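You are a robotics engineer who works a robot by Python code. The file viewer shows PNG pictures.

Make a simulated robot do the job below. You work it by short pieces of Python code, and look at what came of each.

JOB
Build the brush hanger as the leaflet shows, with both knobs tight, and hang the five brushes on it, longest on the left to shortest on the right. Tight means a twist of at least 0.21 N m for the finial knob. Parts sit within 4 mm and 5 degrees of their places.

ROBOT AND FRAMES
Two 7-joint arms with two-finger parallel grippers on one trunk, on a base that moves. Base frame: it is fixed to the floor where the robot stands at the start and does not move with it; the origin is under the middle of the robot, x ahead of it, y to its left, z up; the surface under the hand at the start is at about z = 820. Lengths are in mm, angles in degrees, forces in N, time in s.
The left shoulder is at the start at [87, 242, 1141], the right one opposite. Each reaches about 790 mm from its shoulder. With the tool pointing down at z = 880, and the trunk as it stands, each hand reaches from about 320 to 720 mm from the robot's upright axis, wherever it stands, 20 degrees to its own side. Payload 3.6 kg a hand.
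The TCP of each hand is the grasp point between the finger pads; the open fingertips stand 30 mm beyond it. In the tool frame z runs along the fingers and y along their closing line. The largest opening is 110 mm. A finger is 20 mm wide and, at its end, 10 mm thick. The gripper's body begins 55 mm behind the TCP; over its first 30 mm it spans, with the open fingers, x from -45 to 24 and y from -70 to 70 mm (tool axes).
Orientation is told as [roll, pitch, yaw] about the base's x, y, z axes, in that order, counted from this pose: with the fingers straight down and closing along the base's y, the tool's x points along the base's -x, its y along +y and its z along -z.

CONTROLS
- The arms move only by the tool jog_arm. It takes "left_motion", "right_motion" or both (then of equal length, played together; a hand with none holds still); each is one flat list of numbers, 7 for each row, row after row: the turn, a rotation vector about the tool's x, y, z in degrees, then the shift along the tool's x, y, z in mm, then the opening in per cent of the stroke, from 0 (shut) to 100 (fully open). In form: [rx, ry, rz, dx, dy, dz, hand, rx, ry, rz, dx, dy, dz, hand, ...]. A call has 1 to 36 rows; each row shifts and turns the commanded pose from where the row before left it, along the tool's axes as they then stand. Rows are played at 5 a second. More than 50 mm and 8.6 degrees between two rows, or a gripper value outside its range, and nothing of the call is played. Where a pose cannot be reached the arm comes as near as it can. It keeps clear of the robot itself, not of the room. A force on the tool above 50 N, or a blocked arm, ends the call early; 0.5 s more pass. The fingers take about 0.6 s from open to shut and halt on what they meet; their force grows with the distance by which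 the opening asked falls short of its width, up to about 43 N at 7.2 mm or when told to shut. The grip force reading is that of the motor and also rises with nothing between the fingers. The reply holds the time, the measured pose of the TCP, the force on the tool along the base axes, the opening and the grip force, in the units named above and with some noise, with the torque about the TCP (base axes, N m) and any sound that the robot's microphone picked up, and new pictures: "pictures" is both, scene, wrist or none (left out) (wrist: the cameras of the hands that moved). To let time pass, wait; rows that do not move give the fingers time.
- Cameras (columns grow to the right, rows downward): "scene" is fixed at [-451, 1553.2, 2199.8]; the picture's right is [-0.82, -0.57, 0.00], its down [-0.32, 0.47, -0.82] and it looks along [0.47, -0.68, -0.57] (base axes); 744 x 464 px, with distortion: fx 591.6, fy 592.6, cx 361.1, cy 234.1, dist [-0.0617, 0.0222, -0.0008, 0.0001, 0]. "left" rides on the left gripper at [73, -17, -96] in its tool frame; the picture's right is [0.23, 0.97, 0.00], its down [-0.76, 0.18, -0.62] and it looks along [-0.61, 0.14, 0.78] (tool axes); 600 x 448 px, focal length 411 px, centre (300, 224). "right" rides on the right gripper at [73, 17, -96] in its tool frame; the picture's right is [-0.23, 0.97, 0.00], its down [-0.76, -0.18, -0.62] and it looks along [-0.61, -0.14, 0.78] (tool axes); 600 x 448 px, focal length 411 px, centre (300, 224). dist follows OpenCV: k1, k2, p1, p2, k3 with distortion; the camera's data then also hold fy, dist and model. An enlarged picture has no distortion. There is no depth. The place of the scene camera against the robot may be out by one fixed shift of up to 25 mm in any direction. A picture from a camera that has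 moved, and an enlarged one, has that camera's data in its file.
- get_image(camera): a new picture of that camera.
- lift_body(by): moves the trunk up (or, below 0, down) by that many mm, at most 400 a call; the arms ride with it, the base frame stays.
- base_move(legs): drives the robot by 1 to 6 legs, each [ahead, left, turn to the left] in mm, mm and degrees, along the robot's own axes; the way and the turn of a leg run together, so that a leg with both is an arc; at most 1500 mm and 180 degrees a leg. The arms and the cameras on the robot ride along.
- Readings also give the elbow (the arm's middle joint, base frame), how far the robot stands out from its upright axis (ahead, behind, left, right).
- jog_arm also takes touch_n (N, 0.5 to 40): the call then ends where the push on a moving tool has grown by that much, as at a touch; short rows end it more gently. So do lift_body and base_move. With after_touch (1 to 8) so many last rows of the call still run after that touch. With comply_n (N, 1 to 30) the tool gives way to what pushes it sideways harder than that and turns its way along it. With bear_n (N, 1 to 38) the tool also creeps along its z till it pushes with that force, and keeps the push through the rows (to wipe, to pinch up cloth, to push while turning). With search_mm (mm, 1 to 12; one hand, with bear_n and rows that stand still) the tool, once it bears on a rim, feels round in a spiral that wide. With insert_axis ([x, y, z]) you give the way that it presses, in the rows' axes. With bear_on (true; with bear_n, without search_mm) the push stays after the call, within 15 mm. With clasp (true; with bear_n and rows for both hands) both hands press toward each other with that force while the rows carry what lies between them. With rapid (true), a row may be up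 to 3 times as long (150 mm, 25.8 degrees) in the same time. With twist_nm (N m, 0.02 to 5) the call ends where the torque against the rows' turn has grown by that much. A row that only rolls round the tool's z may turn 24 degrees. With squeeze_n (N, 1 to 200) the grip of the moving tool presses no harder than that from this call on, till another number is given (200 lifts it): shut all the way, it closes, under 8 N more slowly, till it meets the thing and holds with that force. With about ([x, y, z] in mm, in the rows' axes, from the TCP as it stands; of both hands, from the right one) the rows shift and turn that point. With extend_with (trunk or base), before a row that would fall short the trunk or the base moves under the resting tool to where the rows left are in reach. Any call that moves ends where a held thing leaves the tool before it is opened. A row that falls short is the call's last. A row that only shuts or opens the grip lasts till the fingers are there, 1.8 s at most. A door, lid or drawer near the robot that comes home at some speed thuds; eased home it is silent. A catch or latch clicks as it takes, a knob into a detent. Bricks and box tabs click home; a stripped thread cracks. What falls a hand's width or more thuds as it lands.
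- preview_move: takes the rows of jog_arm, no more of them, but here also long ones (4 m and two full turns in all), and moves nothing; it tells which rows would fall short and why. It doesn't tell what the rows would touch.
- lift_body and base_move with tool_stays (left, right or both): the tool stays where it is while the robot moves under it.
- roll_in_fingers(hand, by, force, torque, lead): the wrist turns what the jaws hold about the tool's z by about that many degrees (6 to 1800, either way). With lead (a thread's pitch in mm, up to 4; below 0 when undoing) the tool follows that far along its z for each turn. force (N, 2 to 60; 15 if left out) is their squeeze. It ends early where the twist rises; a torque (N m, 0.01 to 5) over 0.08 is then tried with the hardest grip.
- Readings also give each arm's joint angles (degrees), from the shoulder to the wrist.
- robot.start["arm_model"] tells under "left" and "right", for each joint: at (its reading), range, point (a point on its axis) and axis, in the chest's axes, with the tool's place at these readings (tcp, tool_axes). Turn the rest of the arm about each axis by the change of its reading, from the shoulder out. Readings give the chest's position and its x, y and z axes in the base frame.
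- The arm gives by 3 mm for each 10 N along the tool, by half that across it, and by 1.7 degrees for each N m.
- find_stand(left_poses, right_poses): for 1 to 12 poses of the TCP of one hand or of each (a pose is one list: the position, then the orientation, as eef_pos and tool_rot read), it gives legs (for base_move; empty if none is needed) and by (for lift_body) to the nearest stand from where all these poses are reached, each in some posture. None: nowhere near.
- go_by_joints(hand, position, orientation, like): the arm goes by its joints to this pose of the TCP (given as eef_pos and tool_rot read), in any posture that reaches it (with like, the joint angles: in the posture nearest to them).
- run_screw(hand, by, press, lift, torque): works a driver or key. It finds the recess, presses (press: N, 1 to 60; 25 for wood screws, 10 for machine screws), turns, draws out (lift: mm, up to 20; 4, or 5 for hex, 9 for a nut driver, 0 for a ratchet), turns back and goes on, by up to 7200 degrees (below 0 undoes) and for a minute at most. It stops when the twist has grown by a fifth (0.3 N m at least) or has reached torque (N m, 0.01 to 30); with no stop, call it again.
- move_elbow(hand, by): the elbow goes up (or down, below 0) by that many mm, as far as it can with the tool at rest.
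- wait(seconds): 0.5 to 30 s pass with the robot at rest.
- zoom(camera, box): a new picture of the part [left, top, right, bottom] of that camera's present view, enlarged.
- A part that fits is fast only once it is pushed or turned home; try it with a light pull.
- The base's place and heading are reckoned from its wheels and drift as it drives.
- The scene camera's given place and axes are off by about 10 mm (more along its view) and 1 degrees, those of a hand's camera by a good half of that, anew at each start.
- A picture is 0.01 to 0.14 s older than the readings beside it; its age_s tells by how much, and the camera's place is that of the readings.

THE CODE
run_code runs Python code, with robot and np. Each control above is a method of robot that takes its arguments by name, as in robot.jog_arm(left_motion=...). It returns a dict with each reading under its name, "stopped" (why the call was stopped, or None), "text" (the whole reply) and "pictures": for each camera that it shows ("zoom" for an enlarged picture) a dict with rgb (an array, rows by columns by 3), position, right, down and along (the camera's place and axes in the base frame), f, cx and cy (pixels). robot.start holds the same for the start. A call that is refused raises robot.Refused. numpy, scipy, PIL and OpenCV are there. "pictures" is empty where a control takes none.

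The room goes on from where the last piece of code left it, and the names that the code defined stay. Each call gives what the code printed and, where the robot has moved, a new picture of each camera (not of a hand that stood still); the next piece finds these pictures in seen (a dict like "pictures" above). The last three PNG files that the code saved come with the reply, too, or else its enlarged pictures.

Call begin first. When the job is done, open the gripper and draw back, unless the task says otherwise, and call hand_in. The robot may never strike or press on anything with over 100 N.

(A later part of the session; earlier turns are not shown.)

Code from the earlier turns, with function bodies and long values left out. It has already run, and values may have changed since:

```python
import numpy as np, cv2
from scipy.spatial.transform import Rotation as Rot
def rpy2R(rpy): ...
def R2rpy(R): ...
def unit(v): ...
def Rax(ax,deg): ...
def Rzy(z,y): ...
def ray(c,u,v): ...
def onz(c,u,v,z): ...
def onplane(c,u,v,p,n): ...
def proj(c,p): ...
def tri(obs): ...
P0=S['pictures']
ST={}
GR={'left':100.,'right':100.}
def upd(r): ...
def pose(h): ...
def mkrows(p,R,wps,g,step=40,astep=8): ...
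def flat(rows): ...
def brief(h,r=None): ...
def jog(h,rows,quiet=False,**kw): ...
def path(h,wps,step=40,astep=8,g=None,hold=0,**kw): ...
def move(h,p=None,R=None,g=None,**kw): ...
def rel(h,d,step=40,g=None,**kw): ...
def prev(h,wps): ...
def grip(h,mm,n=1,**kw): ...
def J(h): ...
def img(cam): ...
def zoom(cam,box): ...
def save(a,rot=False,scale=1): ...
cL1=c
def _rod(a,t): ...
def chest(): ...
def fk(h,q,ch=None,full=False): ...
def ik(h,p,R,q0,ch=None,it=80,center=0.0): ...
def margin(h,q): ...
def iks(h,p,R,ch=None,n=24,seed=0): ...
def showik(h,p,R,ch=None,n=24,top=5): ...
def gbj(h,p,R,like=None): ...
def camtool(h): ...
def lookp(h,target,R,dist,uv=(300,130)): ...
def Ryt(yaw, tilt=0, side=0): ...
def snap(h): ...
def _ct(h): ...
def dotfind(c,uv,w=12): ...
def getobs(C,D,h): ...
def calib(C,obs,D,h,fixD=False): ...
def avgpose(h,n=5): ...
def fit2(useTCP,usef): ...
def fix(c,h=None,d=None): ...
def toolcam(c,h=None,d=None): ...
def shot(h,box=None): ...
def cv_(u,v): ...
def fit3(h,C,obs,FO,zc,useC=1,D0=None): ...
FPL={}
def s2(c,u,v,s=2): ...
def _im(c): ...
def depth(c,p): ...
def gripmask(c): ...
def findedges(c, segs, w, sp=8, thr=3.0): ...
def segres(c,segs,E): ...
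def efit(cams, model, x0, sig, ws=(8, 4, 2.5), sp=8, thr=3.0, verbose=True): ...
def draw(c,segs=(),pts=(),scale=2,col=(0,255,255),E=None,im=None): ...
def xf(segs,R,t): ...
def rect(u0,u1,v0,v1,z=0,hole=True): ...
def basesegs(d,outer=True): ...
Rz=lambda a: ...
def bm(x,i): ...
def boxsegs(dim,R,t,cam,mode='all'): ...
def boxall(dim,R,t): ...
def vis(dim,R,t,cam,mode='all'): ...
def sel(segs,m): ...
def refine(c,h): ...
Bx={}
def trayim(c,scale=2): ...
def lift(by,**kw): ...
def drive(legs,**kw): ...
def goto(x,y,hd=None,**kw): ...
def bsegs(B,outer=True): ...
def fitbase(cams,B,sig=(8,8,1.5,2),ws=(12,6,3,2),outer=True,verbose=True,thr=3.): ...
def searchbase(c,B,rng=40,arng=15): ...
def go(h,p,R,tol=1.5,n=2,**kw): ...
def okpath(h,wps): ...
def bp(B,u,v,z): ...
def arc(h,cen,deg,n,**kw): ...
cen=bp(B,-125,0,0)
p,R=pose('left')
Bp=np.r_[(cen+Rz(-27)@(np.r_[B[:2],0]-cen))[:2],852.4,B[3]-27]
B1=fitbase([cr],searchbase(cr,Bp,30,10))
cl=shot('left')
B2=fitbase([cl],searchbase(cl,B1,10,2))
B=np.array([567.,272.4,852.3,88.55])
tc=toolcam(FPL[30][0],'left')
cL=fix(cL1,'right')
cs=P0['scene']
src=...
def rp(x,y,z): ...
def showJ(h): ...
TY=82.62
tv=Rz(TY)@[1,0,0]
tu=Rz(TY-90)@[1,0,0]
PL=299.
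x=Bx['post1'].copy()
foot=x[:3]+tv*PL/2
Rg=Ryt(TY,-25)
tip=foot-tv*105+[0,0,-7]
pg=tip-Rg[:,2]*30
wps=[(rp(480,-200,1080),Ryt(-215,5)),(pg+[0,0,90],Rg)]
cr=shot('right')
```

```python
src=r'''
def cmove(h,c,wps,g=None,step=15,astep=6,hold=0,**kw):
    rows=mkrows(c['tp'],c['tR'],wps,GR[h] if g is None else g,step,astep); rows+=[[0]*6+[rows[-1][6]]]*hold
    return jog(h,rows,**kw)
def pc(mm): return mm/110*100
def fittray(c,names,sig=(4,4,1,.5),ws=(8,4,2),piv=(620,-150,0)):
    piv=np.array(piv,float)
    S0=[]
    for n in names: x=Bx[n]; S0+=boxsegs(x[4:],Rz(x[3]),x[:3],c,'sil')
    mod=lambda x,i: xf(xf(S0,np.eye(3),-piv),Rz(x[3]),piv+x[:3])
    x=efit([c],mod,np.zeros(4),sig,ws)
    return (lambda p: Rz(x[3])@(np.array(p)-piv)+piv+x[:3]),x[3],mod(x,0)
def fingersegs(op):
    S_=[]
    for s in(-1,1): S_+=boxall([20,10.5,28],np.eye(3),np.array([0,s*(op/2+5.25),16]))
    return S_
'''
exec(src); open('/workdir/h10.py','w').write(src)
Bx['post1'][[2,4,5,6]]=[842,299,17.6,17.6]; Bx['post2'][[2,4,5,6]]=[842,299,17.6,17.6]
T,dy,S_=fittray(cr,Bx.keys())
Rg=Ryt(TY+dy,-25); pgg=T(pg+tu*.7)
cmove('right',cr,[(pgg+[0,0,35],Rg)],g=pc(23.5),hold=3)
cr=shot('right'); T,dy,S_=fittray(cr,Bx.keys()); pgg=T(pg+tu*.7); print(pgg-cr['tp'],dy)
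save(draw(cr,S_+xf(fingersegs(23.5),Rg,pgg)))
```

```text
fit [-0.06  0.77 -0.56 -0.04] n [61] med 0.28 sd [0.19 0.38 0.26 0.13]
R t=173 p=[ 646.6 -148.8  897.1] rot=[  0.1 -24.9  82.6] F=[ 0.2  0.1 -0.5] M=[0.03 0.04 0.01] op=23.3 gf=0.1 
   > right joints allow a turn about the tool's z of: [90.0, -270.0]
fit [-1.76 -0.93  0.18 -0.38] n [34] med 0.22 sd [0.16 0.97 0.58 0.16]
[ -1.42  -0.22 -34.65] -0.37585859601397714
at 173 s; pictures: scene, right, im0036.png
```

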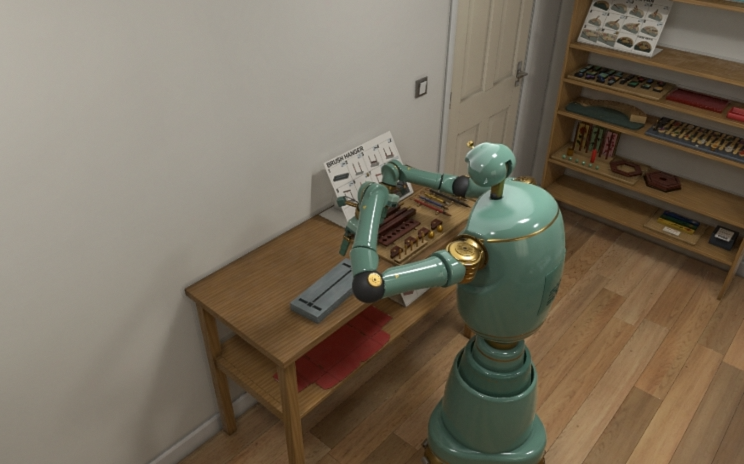

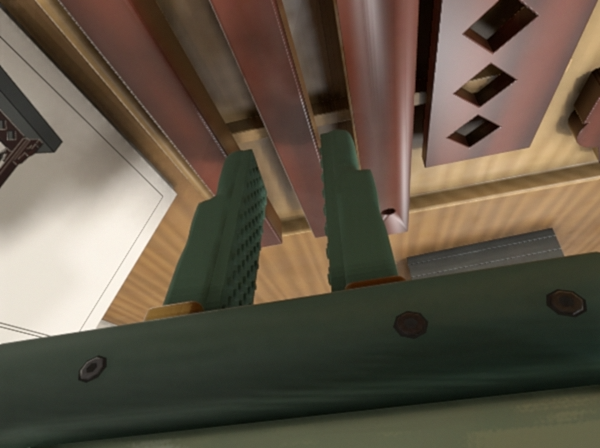

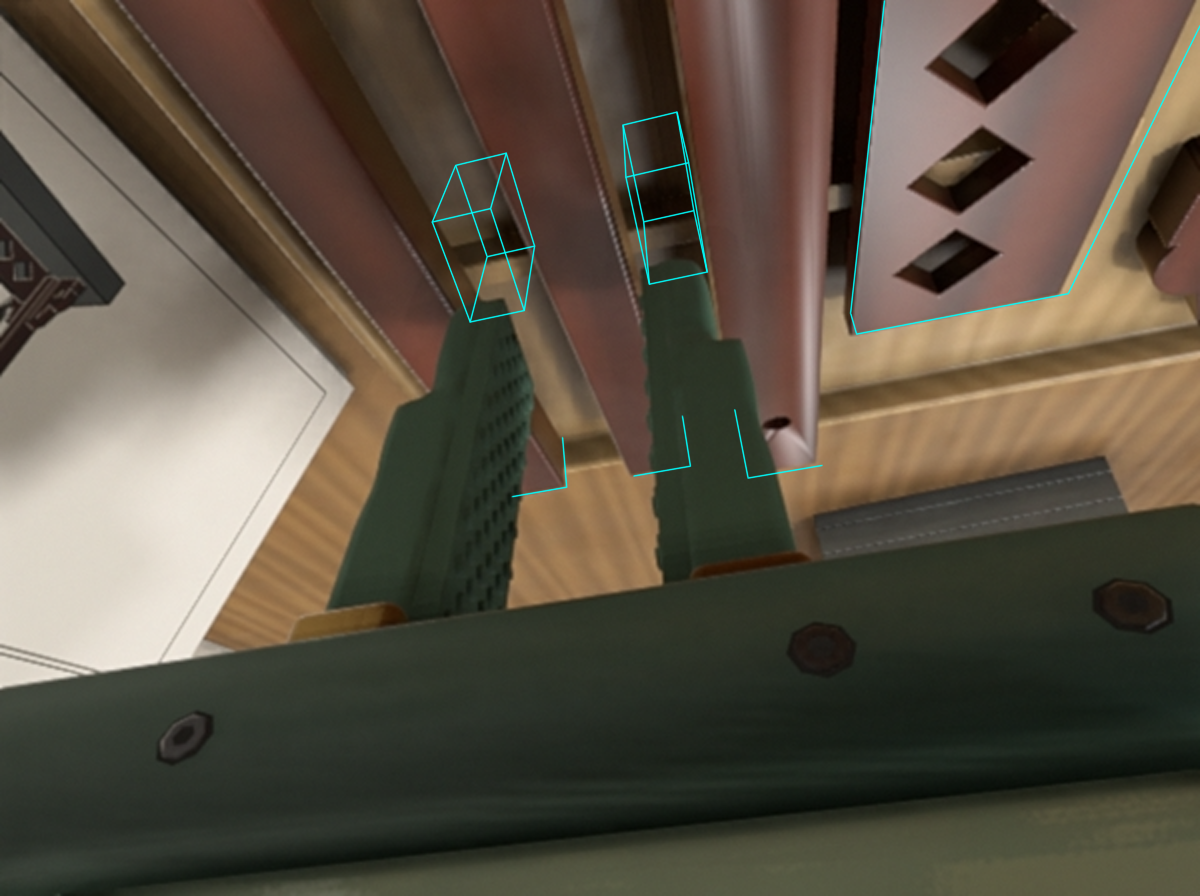

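```python
src=r'''
def clipseg(c,s):
    if s is None: return None
    A,B=np.array(s[0],float),np.array(s[1],float); H,W=c['rgb'].shape[:2]; t0,t1=0.,1.
    al,ri,dn=c['along'],c['right'],c['down']; f=c['f']
    for n,d in ((al,-15),(ri*f+al*(c['cx']+10),0),(-ri*f+al*(W+10-c['cx']),0),(dn*f+al*(c['cy']+10),0),(-dn*f+al*(H+10-c['cy']),0)):
        a=(A-c['position'])@n+d; b=(B-c['position'])@n+d
        if a<0 and b<0: return None
        if a<0: t0=max(t0,a/(a-b))
        if b<0: t1=min(t1,a/(a-b))
    if t1<=t0: return None
    return (A+(B-A)*t0,A+(B-A)*t1)+tuple(s[2:])
if '_fe' not in globals(): _fe=findedges; _dr=draw
def findedges(c,segs,w,sp=8,thr=3.): return _fe(c,[clipseg(c,s) for s in segs],w,sp,thr)
def draw(c,segs=(),**kw): return _dr(c,[clipseg(c,s) for s in segs],**kw)
def segres(c,segs,E):
    if len(E)==0: return np.zeros(0)
    k=E[:,0].astype(int); ks=np.unique(k); N=np.zeros((len(segs),3)); Rc=np.c_[c['right'],c['down'],c['along']]
    A=np.array([segs[i][0] for i in ks])-c['position']; B=np.array([segs[i][1] for i in ks])-c['position']
    n=np.cross(A,B)@Rc; N[ks]=n/np.linalg.norm(n[:,:2],axis=1)[:,None]; n=N[k]
    return n[:,0]*(E[:,1]-c['cx'])+n[:,1]*(E[:,2]-c['cy'])+n[:,2]*c['f']
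'''
exec(src); open('/workdir/h11.py','w').write(src)
T,dy,S_=fittray(cr,Bx.keys()); pgg=T(pg+tu*.5); print(pgg-cr['tp'],dy)
Rg=Ryt(TY+dy,-25)
r=cmove('right',cr,[(pgg+[0,0,28],Rg),(pgg,Rg)],step=6,touch_n=5)
cr=shot('right'); T,dy,S_=fittray(cr,Bx.keys()); print(T(pg)-cr['tp'],dy)
save(draw(cr,S_))
```

```text
fit [ 0.63  1.17 -1.1  -0.04] n [202] med 0.55 sd [0.05 0.26 0.09 0.06]
[  0.76   2.05 -35.93] -0.044868497104446445
R t=175 p=[ 648.3 -147.   858.6] rot=[  0.1 -24.9  82.6] F=[0.2 0.  0.4] M=[-0.01  0.    0.  ] op=23.3 gf=0.1 
   > right joints allow a turn about the tool's z of: [90.0, -270.0]
fit [ 0.31 -0.32 -0.5   0.04] n [217] med 0.31 sd [0.04 0.27 0.05 0.04]
[-1.39 -1.12  2.35] 0.04339136601563958
at 175 s; pictures: scene, right, im0037.png
```

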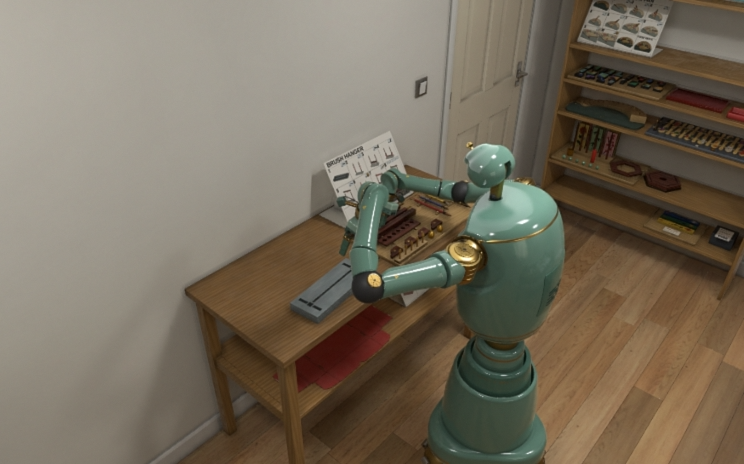

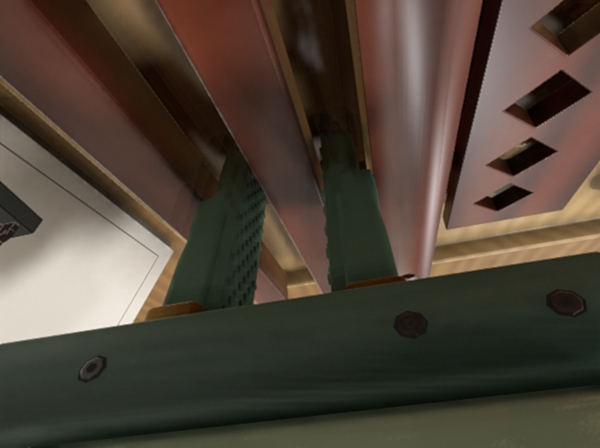

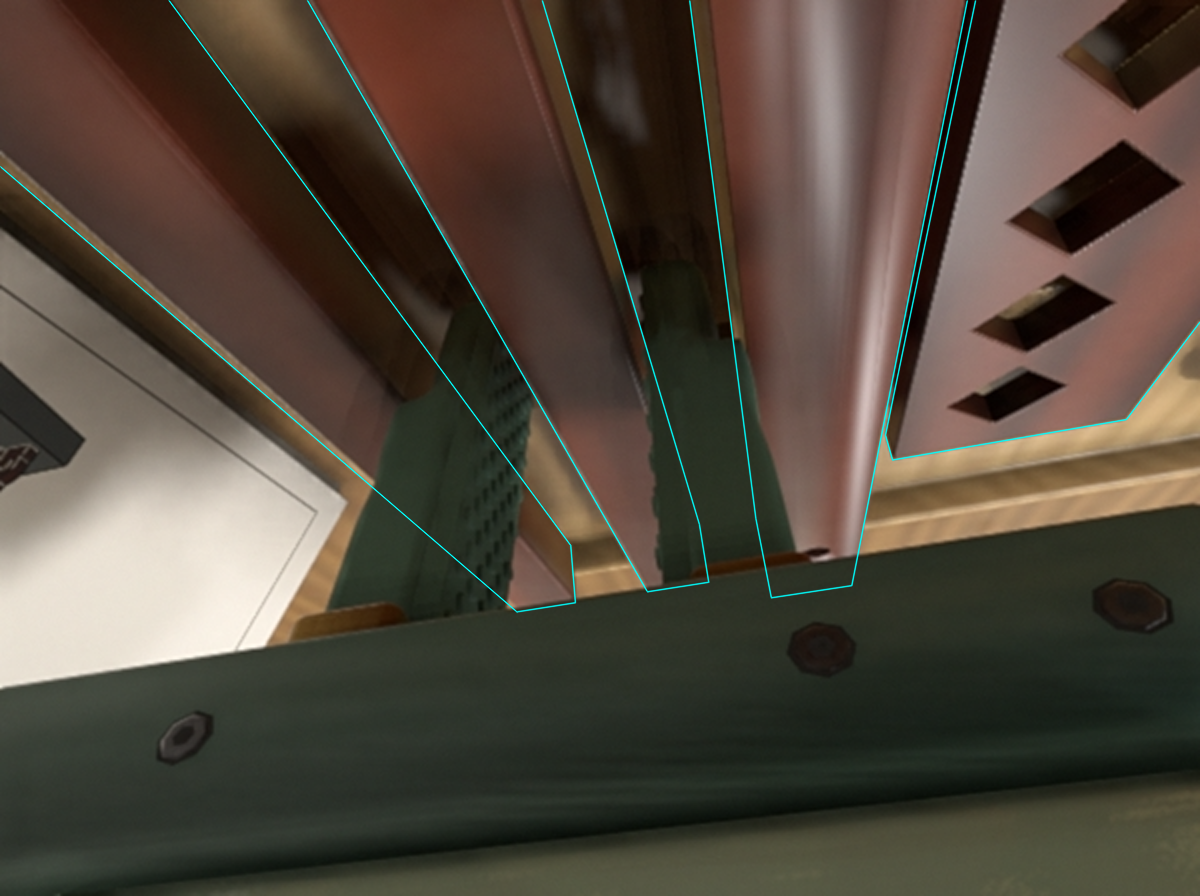

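```python
d=T(pg)-cr['tp']; d=tu*(d@tu)+[0,0,1]
cmove('right',cr,[(cr['tp']+d,Rg)],quiet=True)
grip('right',0,n=2)
cr=shot('right'); T,dy,S_=fittray(cr,['post2','bar','panel','post1'])
footw=T(foot); Rpost=np.c_[tu,np.cross(-tv,tu),-tv]; Rpost=Rz(dy)@Rpost   # post frame: z to the stud, origin at the foot's centre
HP=(cr['tR'].T@(footw-cr['tp']),cr['tR'].T@Rpost); print(HP)
rel('right',[0,0,40],step=10,touch_n=8)
rel('right',[0,0,70],step=20,hold=3)
cr=shot('right'); tc=toolcam(cr)
def postsegs(t,R,cam,mode='all'): return boxsegs([17.6,17.6,PL],R,t+R[:,2]*PL/2,cam,mode)
save(draw(tc,postsegs(*HP,tc)))
```

```text
R t=177 p=[ 648.  -146.8  860.9] rot=[  0.2 -25.6  82.6] F=[ 0.   1.2 -0.7] M=[0.07 0.01 0.01] op=17.1 gf=43.1 
   > right joints allow a turn about the tool's z of: [90.0, -270.0]
fit [ 0.05 -0.07 -0.27  0.14] n [183] med 0.49 sd [0.05 0.27 0.05 0.05]
(array([-96.8 ,   1.17,  67.73]), array([[-0.  , -0.43,  0.9 ],
       [-1.  ,  0.  , -0.  ],
       [-0.  , -0.9 , -0.43]]))
R t=179 p=[ 645.8 -148.2  901.6] rot=[  0.1 -25.6  82.6] F=[-0.3  0.1  0.1] M=[ 0.   -0.03  0.  ] op=17.1 gf=43.0 
   > right joints allow a turn about the tool's z of: [90.0, -270.0]
R t=180 p=[ 649.3 -146.9  970.8] rot=[ -0.1 -25.2  82.4] F=[ 0.2  0.  -0.6] M=[ 0.03  0.01 -0.04] op=17.1 gf=43.2 
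   > right joints allow a turn about the tool's z of: [90.0, -270.0]
at 180 s; pictures: scene, right, im0038.png
```

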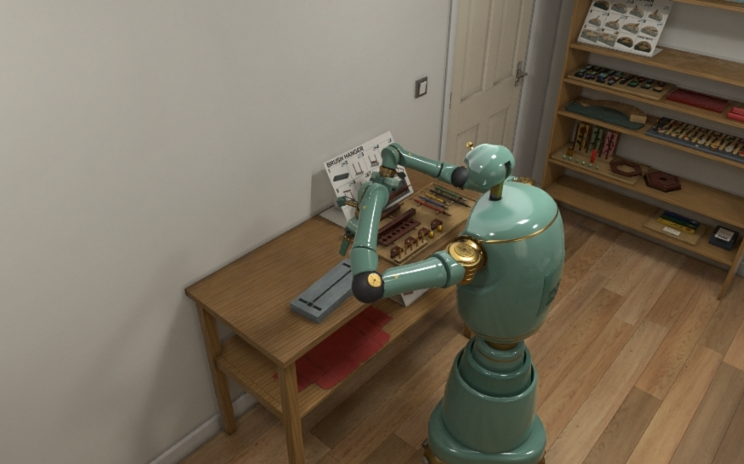

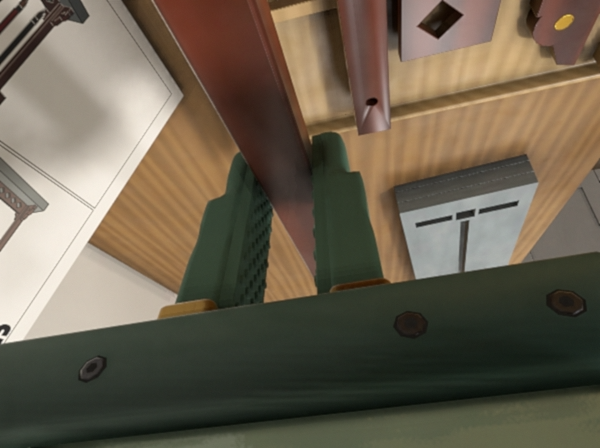

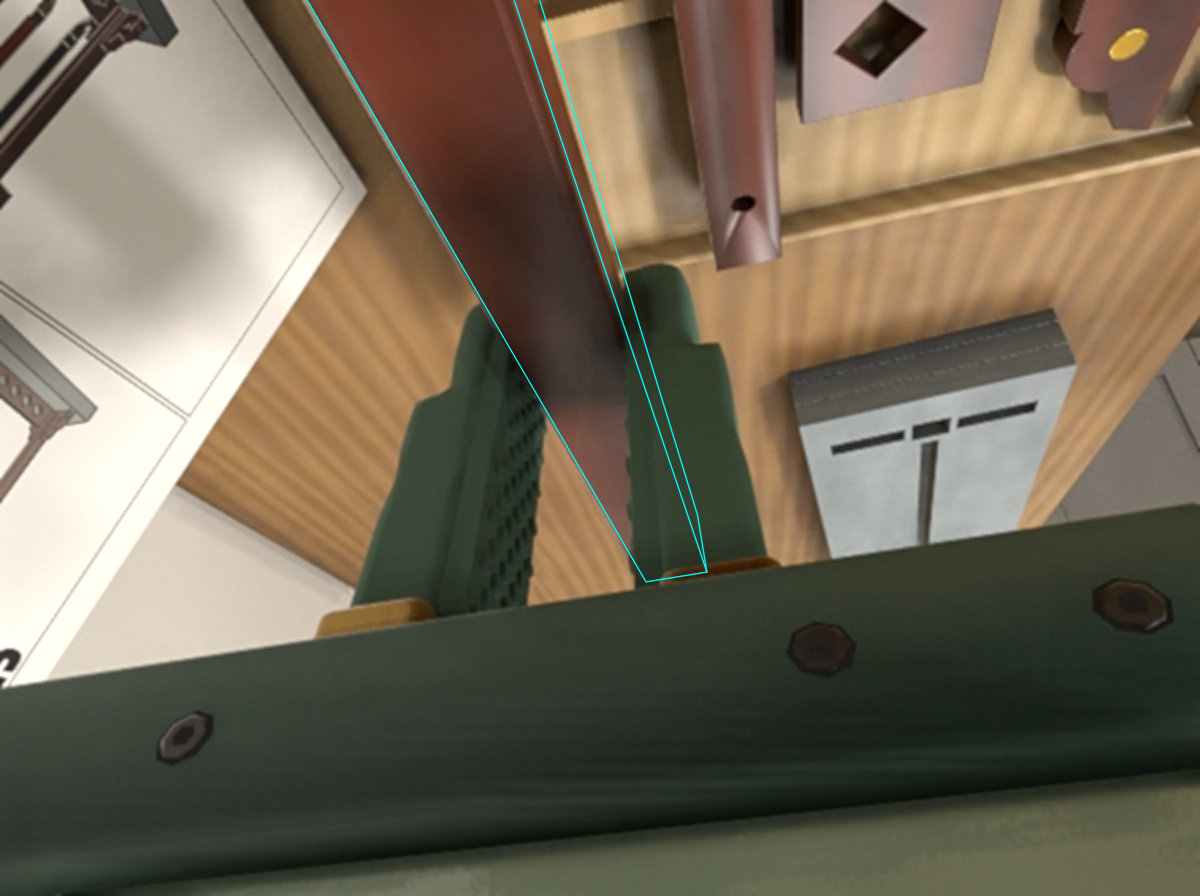

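```python
def bpt(B,u,v,z=0): return np.array(B[:3])+Rz(B[3])@np.array([u,v,z],float)
def toolfor(HP,pw,Rw):
    R=Rw@HP[1].T; return pw-R@HP[0],R
HP=(HP[0]*[1,0,1],HP[1]); 
zz=unit(HP[1][:,2]*[1,0,1]); HP=(HP[0],np.c_[[0,-1,0],np.cross(zz,[0,-1,0]),zz])
Rup=Rz(B[3]); 
pt,Rt=toolfor(HP,bpt(B,124.3,0,0),Rup); print(pt,R2rpy(Rt))
def chestat(X,Y,H=0,dz=0):
    bow=10.8-dz*0.056-(0.0001*dz*dz if dz<0 else 0)*-1; cR=Rz(H)@Rax([0,1,0],bow)
    return np.array([X,Y,0])+Rz(H)@np.array([365*np.sin(np.radians(bow)),0,1143.8+dz]),cR
for X,Y in [(0,330),(0,420),(-60,380)]:
    print(X,Y); showik('right',pt,Rt,chestat(X,Y),top=3)
p1=rp(500,-200,1060); 
wps=[(rp(560,-180,1050),Ryt(TY,-25)),(p1,Ryt(130,15)),(rp(540,-150,1040),Rt)]
print(prev('right',wps))
```

```text
[550.58 397.16 968.81] [  0.    64.56 178.55]
0 330
   [  86.    1.  -92.   98.   52. -121.  -44.] m 24 elbow [ 389.  112. 1059.] wrist [ 379.  401. 1050.]
   [  52.   -8.  -60.   98.   13. -114.  -86.] m 15 elbow [300. 155. 920.] wrist [ 379.  401. 1050.]
   [ 50.  -9. -58.  98. 117. 113.  18.] m 14 elbow [294. 160. 916.] wrist [ 379.  402. 1050.]
0 420
   [  78.   17.  -85.  114.   46. -121.  -52.] m 30 elbow [ 372.  113. 1026.] wrist [ 379.  401. 1050.]
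   [  45.    3.  -51.  114.   14. -112.  -96.] m 26 elbow [277. 182. 891.] wrist [ 379.  401. 1050.]
   [ 41.   1. -48. 114. 120. 109.   8.] m 24 elbow [263. 197. 882.] wrist [ 379.  401. 1050.]
-60 380
   [  82.    9.  -84.   95.   41. -107.  -61.] m 32 elbow [ 324.  118. 1040.] wrist [ 379.  401. 1050.]
   [  58.    1.  -57.   95.   18. -104.  -89.] m 24 elbow [267. 159. 940.] wrist [ 379.  401. 1050.]
   [ 51.  -5. -48.  95. 127. 100.  18.] m 18 elbow [241. 185. 916.] wrist [ 379.  402. 1050.]
right hand would fall short: row 3 (row 3: joint 3, 5 at its end (1 is at the shoulder); short by 4.0 mm and 4.0 degrees; another posture of the arm reaches the last pose; with extend_with the robot looks for a place from which the rows are in reach)
at 180 s; pictures: scene
```

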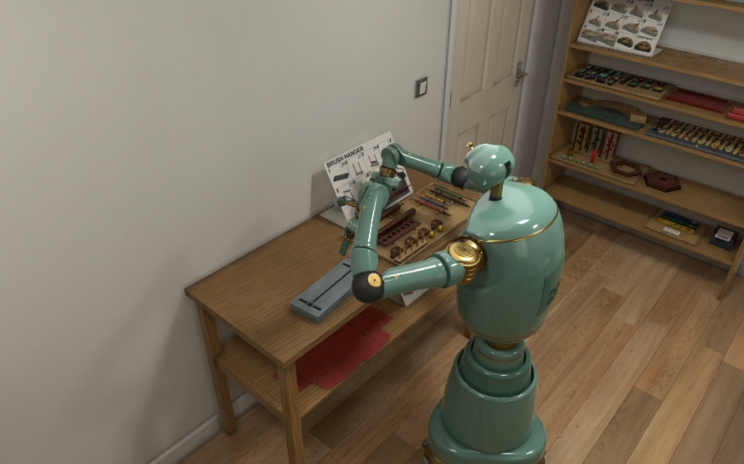

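```python
Rup=Rz(B[3]+90); pt,Rt=toolfor(HP,bpt(B,124.3,0,0),Rup); print(pt,R2rpy(Rt))
for X,Y in [(20,330),(20,400)]:
    print(X,Y); showik('right',pt,Rt,chestat(X,Y),top=3)
wps=[(rp(540,-200,1060),Ryt(TY,-25)),(rp(500,-230,1080),Ryt(130,10)),(rp(500,-230,1080),Ryt(190,35)),(rp(530,-160,1060),Ryt(240,58)),(rp(540,-100,1050),Rt)]
print(prev('right',wps))
p,R=pose('right'); rows=mkrows(p,R,wps,0)
for r_ in rows[::2]: pass
pp,RR=p.copy(),R.copy()
for i,r_ in enumerate(rows):
    pp=pp+RR@r_[3:6]; RR=RR@Rot.from_rotvec(np.radians(r_[:3])).as_matrix()
    if i%3==0: print(pp+RR@HP[0],pp+RR@(HP[0]+HP[1][:,2]*335))
```

```text
[569.65 377.09 968.81] [  0.    64.56 -91.45]
20 330
   [  66.   19.  -53.   85. -102.   67.  -64.] m 42 elbow [365.   8. 982.] wrist [ 565.  206. 1050.]
   [ 105.   24. -113.   85.  -17.   31.  -94.] m 34 elbow [ 404.  -13. 1151.] wrist [ 565.  206. 1050.]
   [ 81.  26. -77.  85. 130. -48. 141.] m 31 elbow [ 385.  -21. 1046.] wrist [ 565.  206. 1050.]
20 400
   [  62.   27.  -46.   89. -100.   74.  -71.] m 50 elbow [344.  36. 975.] wrist [ 565.  206. 1050.]
   [ 100.   36. -105.   89.  -34.   40.  -90.] m 42 elbow [ 377.   -0. 1127.] wrist [ 565.  206. 1050.]
   [ 76.  35. -69.  89. 134. -57. 139.] m 30 elbow [ 359.    4. 1035.] wrist [ 565.  206. 1050.]
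every row is in reach
[639.   -42.05 972.93] [ 594.82 -374.12  974.63]
[ 561.54  -73.68 1039.53] [ 518.51 -405.89 1042.1 ]
[ 514.82  -92.7  1021.46] [ 568.41 -414.12 1099.19]
[ 474.33 -126.06 1004.93] [ 609.59 -392.58 1156.26]
[ 449.85 -162.57  992.82] [ 638.29 -347.32 1199.18]
[ 448.02 -187.4   982.19] [ 654.19 -291.78 1224.73]
[ 456.13 -211.65  973.32] [ 646.8  -233.48 1247.9 ]
[ 477.25 -216.54  964.11] [ 621.57 -178.99 1264.09]
[ 509.63 -183.66  951.38] [ 592.16 -135.76 1272.5 ]
[ 539.94 -143.68  942.02] [ 559.07 -110.54 1274.83]
[546.49 -87.88 935.49] [ 549.69  -78.74 1270.35]
at 180 s; pictures: scene
```

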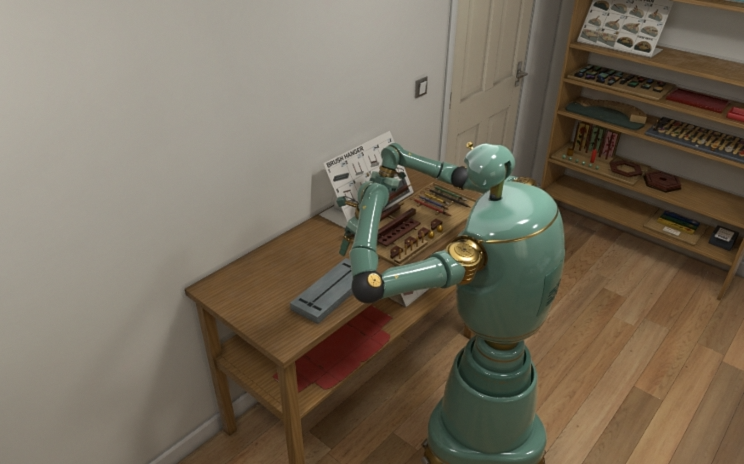

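```python
r=path('right',wps,step=35,astep=7); showJ('right')
move('left',rp(420,330,1130),Ryt(-180,25),quiet=True)
goto(20,370)
cr=shot('right'); 
pt,Rt=toolfor(HP,bpt(B,124.3,0,50),Rup)
if okpath('right',[(pt,Rt)]): go('right',pt,Rt,hold=2)
cr=shot('right'); B=fitbase([cr],searchbase(cr,B,10,2)); save(draw(cr,bsegs(B)))
```

```text
R t=188 p=[ 546.2  -90.2 1050.5] rot=[  0.   64.7 -91.2] F=[-1.   0.1 -1. ] M=[-0.03  0.03 -0.01] op=17.1 gf=43.1 
   > right joints allow a turn about the tool's z of: [300.0, -100.0]
   J right [ 78.9  46.2 -61.5  95.4 -74.2  68.8 -72.8] elbow [315.7, -436.0, 1072.2]
drive [18.1, 363.1, -0.6] None t 192.0
R t=195 p=[ 570.5  376.5 1020.9] rot=[  1.   64.4 -90.4] F=[-0.6 -0.2 -0.9] M=[-0.02  0.03  0.02] op=17.1 gf=42.8 
   > right joints allow a turn about the tool's z of: [300.0, -110.0]
fit [565.4  273.86 852.44  88.5 ] n [21] med 0.04 sd [0.64 0.51 1.35 0.22]
at 195 s; pictures: scene, right, left, im0039.png
```

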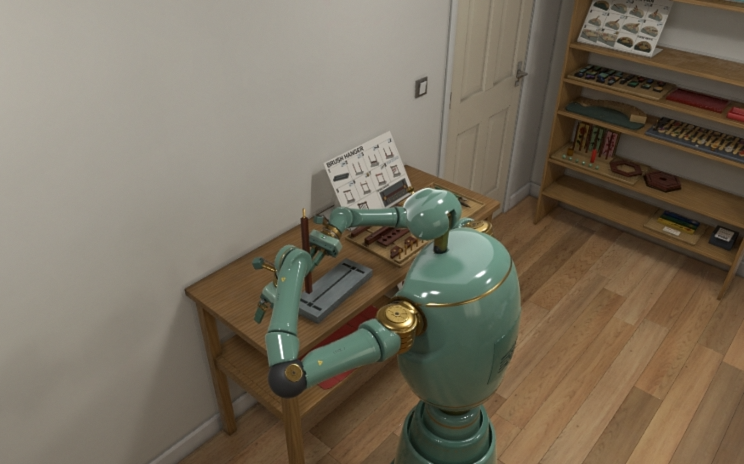

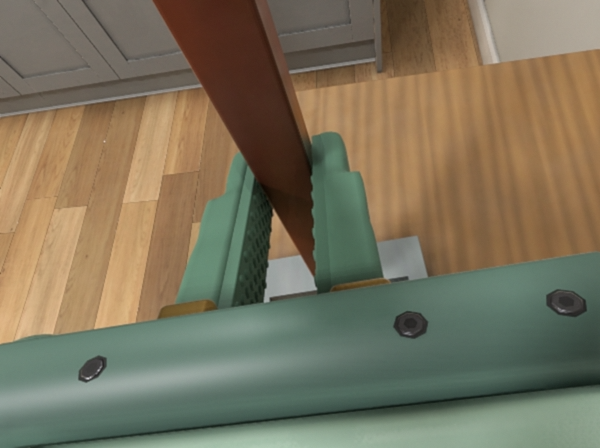

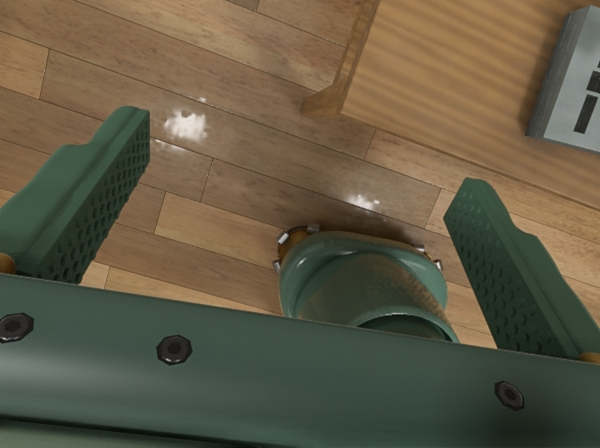

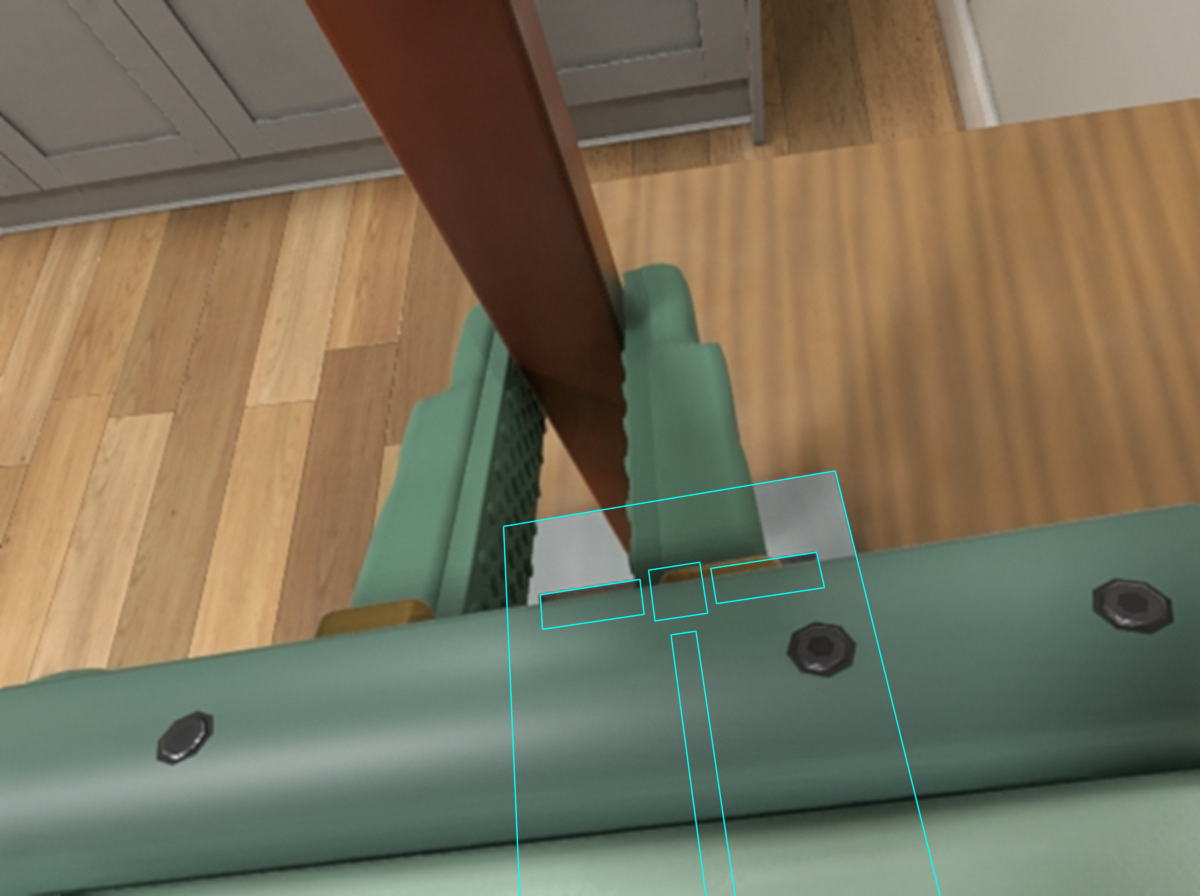

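```python
R=Ryt(120,72); p=lookp('left',bpt(B,124.3,0,15),R,270,(300,140)); print(p)
wps=[(rp(430,300,1050),Ryt(150,45)),(p,R)]
if okpath('left',wps): path('left',wps,hold=2); showJ('left')
cl=shot('left'); B=fitbase([cl],searchbase(cl,B,8,1))
pp,RR=pose('right')
save(draw(cl,bsegs(B)+postsegs(pp+RR@HP[0],RR@HP[1],cl)))
```

```text
[516.44 510.39 956.05]
L t=199 p=[515.2 509.1 955.6] rot=[ -0.7  71.9 119.4] F=[-0.3 -0.1 -0.4] M=[-0.02 -0.01  0.02] op=110.1 gf=0.1 
   > left joints allow a turn about the tool's z of: [140.0, -360.0]
   J left [ 101.    64.6 -117.9  120.3   65.5    6.3 -173.5] elbow [266.3, 876.2, 1140.2]
fit [564.61 274.99 852.2   88.41] n [201] med 0.14 sd [0.09 0.2  0.2  0.05]
at 199 s; pictures: scene, left, im0040.png
```

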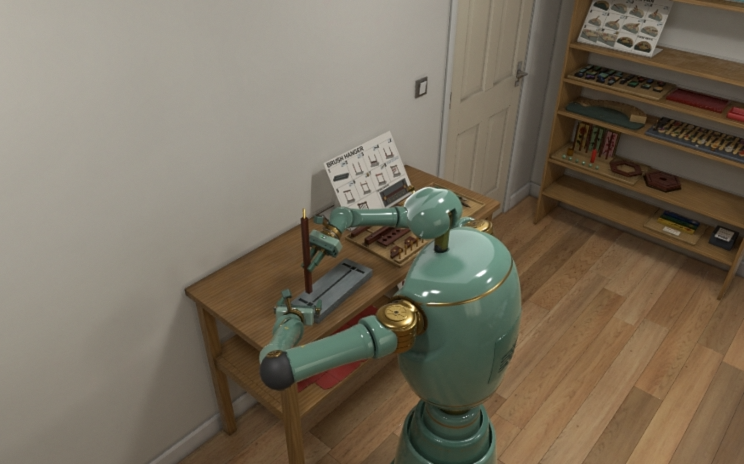

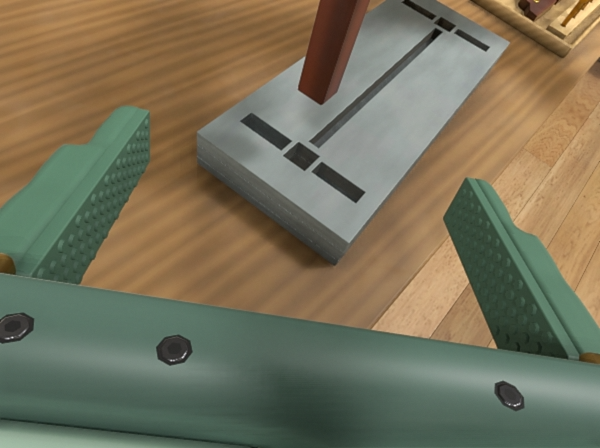

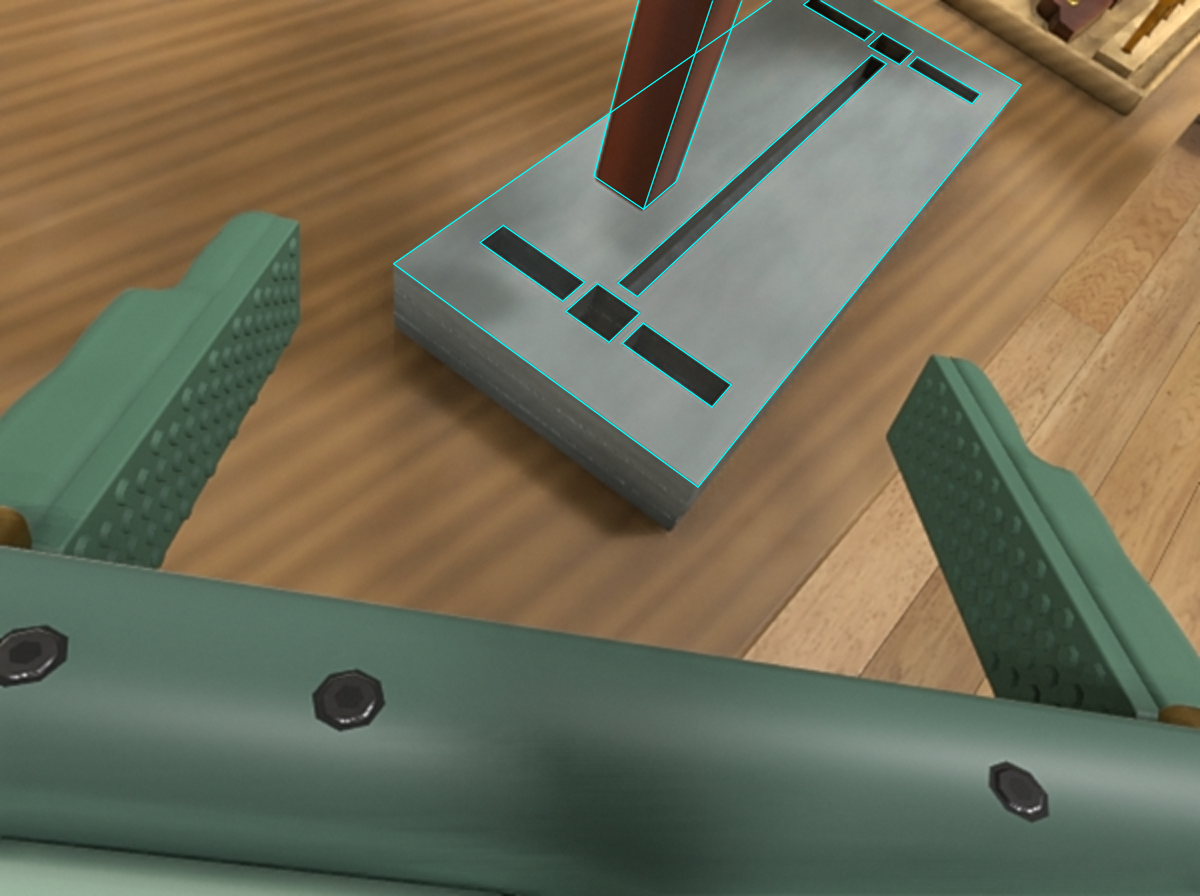

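```python
src=r'''
def zoomon(h,pt,w=120):
    c=shot(h); u,v=proj(c,pt); hh=w*448/600
    u=np.clip(u,w/2,600-w/2); v=np.clip(v,hh/2,448-hh/2)
    return c,shot(h,[u-w/2,v-hh/2,u+w/2,v+hh/2])
def rv(x): return Rot.from_rotvec(np.radians(x)).as_matrix()
def held(h,HP):
    pp,RR=pose(h); return pp+RR@HP[0],RR@HP[1]
def fitpost(cams,t0,R0,sig=(3,3,.7,.5,.5,.4),ws=(12,6,3)):
    V=[[s is not None for s in postsegs(t0,R0,c,'sil')] for c in cams]
    mod=lambda x,i: sel(boxall([17.6,17.6,PL],rv(x[3:])@R0,t0+x[:3]+rv(x[3:])@R0[:,2]*PL/2),V[i])
    x=efit(cams,mod,np.zeros(6),sig,ws); return t0+x[:3],rv(x[3:])@R0
def inB(B,t,R=None):
    q=Rz(-B[3])@(np.array(t)-B[:3]); return q
'''
exec(src); open('/workdir/h12.py','w').write(src)
Rup=Rz(B[3]+90); pt,Rt=toolfor(HP,bpt(B,124.3,0,5),Rup)
go('right',pt,Rt,step=15,hold=2,tol=1.2)
cl,cz=zoomon('left',bpt(B,124.3,0,25),190)
B=fitbase([cl,cz],B,ws=(4,2))
t,R=fitpost([cl,cz],*held('right',HP)); print(inB(B,t),np.degrees(Rot.from_matrix(R@Rup.T).as_rotvec()))
save(draw(cz,bsegs(B)+postsegs(t,R,cz)))
```

```text
R t=202 p=[569.7 380.6 972.8] rot=[  0.   64.4 -91.3] F=[ 0.6  0.1 -0.7] M=[-0.02 -0.02  0.01] op=17.1 gf=42.5 
   > right joints allow a turn about the tool's z of: [310.0, -100.0]
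fit [564.65 275.09 852.29  88.44] n [188, 280] med 0.23 sd [0.05 0.07 0.09 0.02]
fit [ 0.29 -2.49 -2.87  0.95  0.57  1.41] n [34, 92] med 0.26 sd [0.18 0.43 0.53 0.38 0.16 0.3 ]
[122.37  -2.45   1.08] [0.79 0.57 1.71]
at 202 s; pictures: scene, right, im0041.png
```

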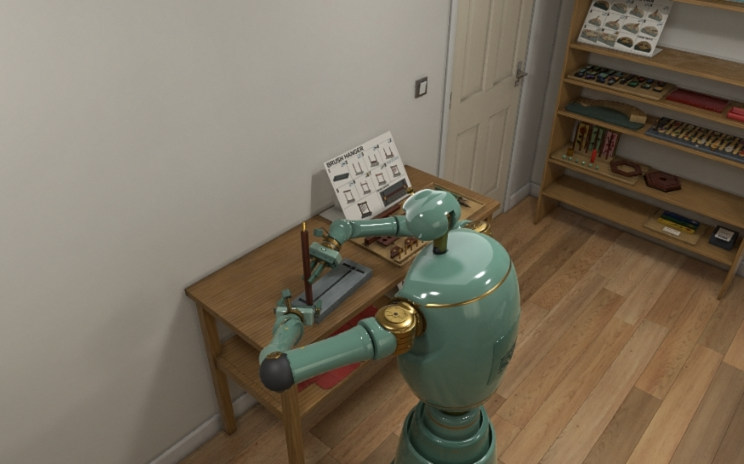

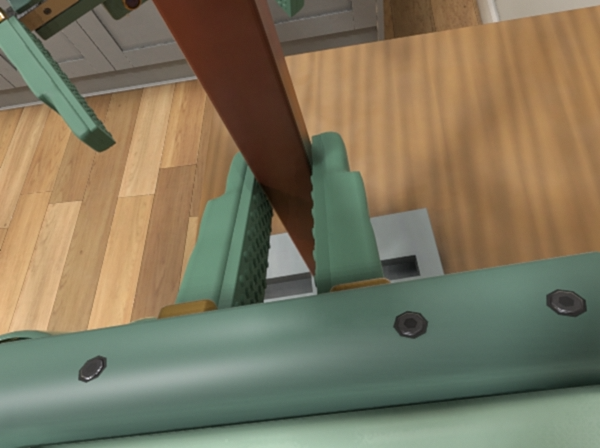

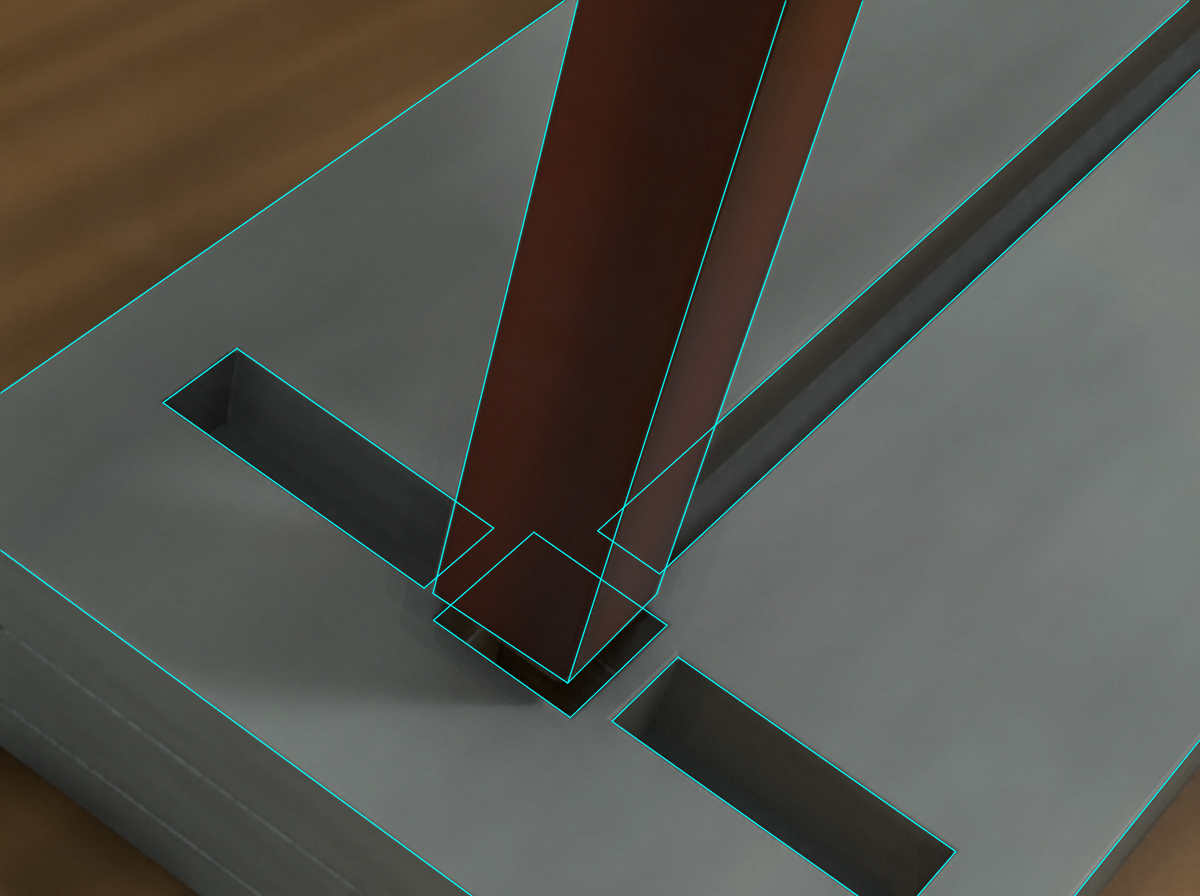

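```python
def fitpost(cams,t0,R0,sig=(3,3,.02,.3,.3,.05,1),ws=(12,6,3)):
    V=[[s is not None for s in postsegs(t0,R0,c,'sil')] for c in cams]
    mod=lambda x,i: sel(boxall([17.3+x[6],17.3+x[6],PL],rv(x[3:6])@R0,t0+x[:3]+rv(x[3:6])@R0[:,2]*PL/2),V[i])
    x=efit(cams,mod,np.zeros(7),sig,ws); return t0+x[:3],rv(x[3:6])@R0
t,R=fitpost([cl,cz],*held('right',HP)); print(inB(B,t),np.degrees(Rot.from_matrix(R@Rup.T).as_rotvec()))
e=bpt(B,124.3,0,0)-t; print(e)
pp,RR=pose('right')
r=path('right',[(pp+[e[0],e[1],-1],RR),(pp+[e[0],e[1],-10],RR)],step=1.5,touch_n=3)
cl,cz=zoomon('left',bpt(B,124.3,0,10),130)
t0,R0_=held('right',HP); print(inB(B,t0)); save(cz,scale=2)
```

```text
fit [-2.06  3.52 -0.   -0.09  0.08  0.   -0.62] n [39, 88] med 0.10 sd [0.06 0.08 0.02 0.26 0.12 0.05 0.03]
[128.31   0.07   3.95] [-0.25  0.08  0.29]
[-0.04 -4.02 -3.95]
R t=204 p=[570.8 376.2 969.2] rot=[  0.   64.4 -91.3] F=[ 0.3  0.4 -1.2] M=[ 0.01 -0.02 -0.01] op=17.1 gf=42.7 STOP: stopped in row 7 (right hand): the force on the tool changed by as much as was asked; the commanded pose now lies on the row's line, as far along as the tool got
   > right joints allow a turn about the tool's z of: [310.0, -100.0]
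[120.49  -3.31   0.35]
at 204 s; pictures: scene, right, im0042.png
```

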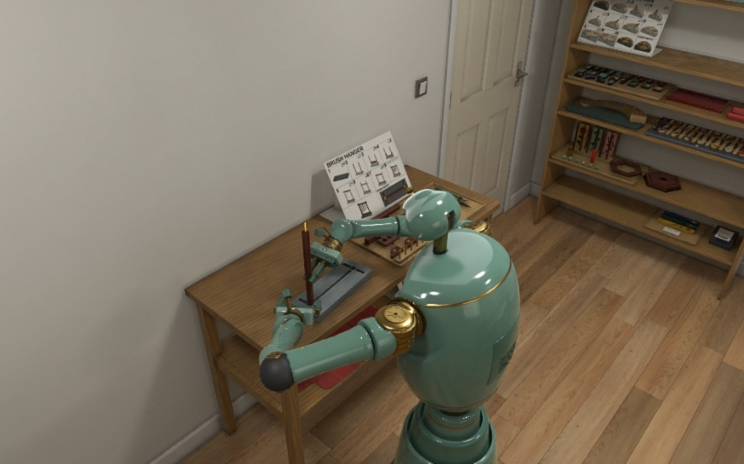

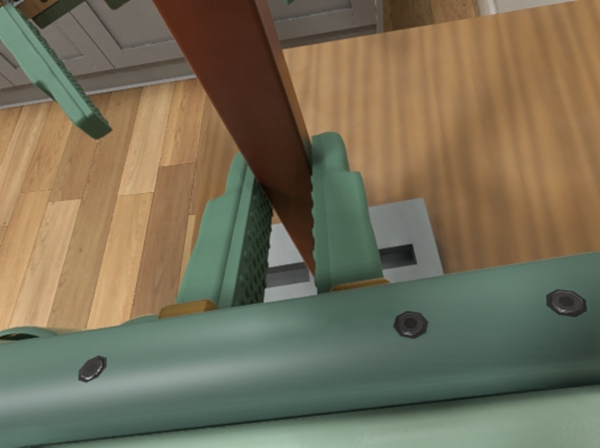

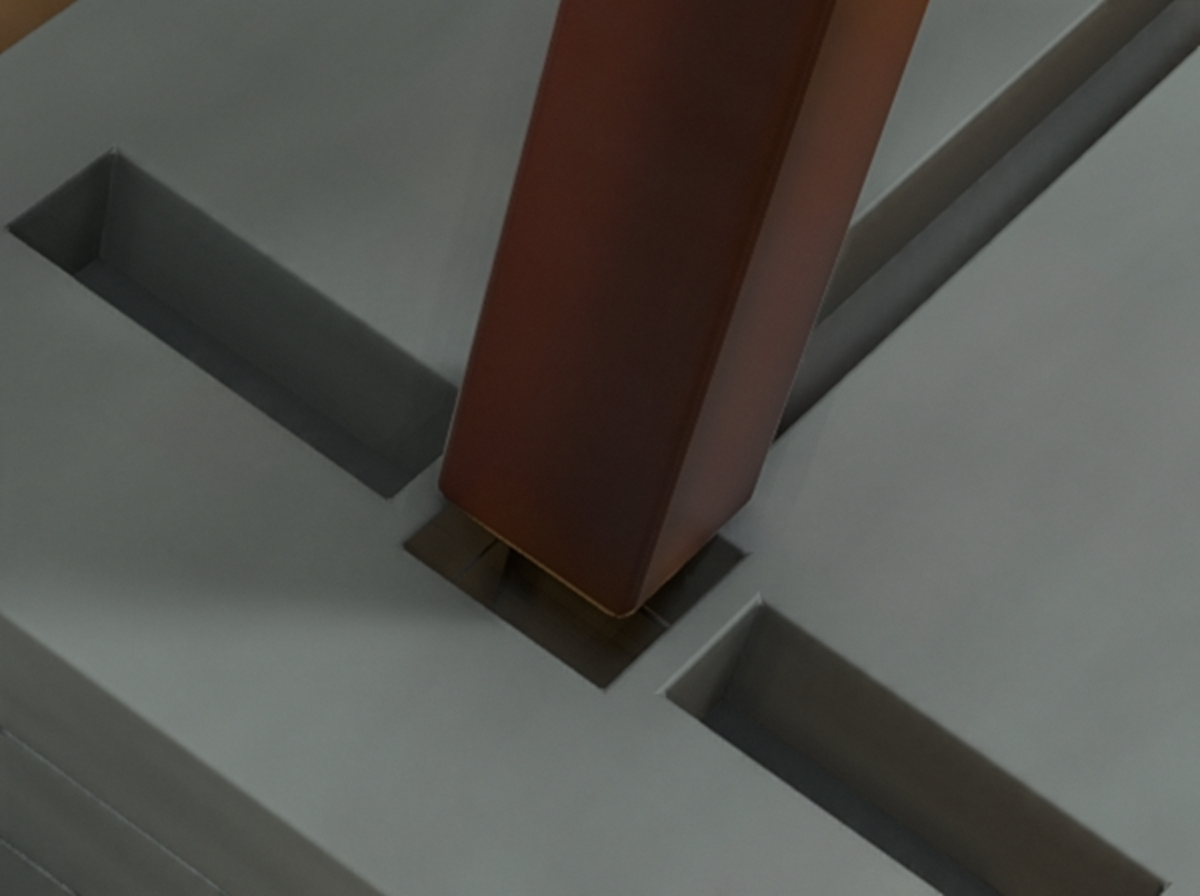

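```python
B=fitbase([cl,cz],B,ws=(4,2))
for uv in[(626,622),(436,493),(754,497),(606,689),(402,546),(748,554)]: print(inB(B,onz(*s2(cz,*uv),B[2])))
t,R=fitpost([cz],bpt(B,120.3,-1.5,0.2),Rup,ws=(5,3)); print(inB(B,t)); save(draw(cz,bsegs(B)+postsegs(t,R,cz)))
```

```text
fit [564.66 275.18 852.41  88.48] n [188, 248] med 0.36 sd [0.06 0.11 0.13 0.02]
[127.09   6.61   0.  ]
[127.49 -10.6    0.  ]
[109.99   6.38   0.  ]
[133.24   9.22   0.  ]
[133.39  -9.24   0.  ]
[114.99   9.28   0.  ]
fit [ 0.52 -1.09  0.   -0.1   0.19  0.01 -0.3 ] n [90] med 0.21 sd [0.04 0.06 0.02 0.26 0.11 0.05 0.03]
[119.22  -2.05   0.2 ]
at 204 s; pictures: im0043.png
```

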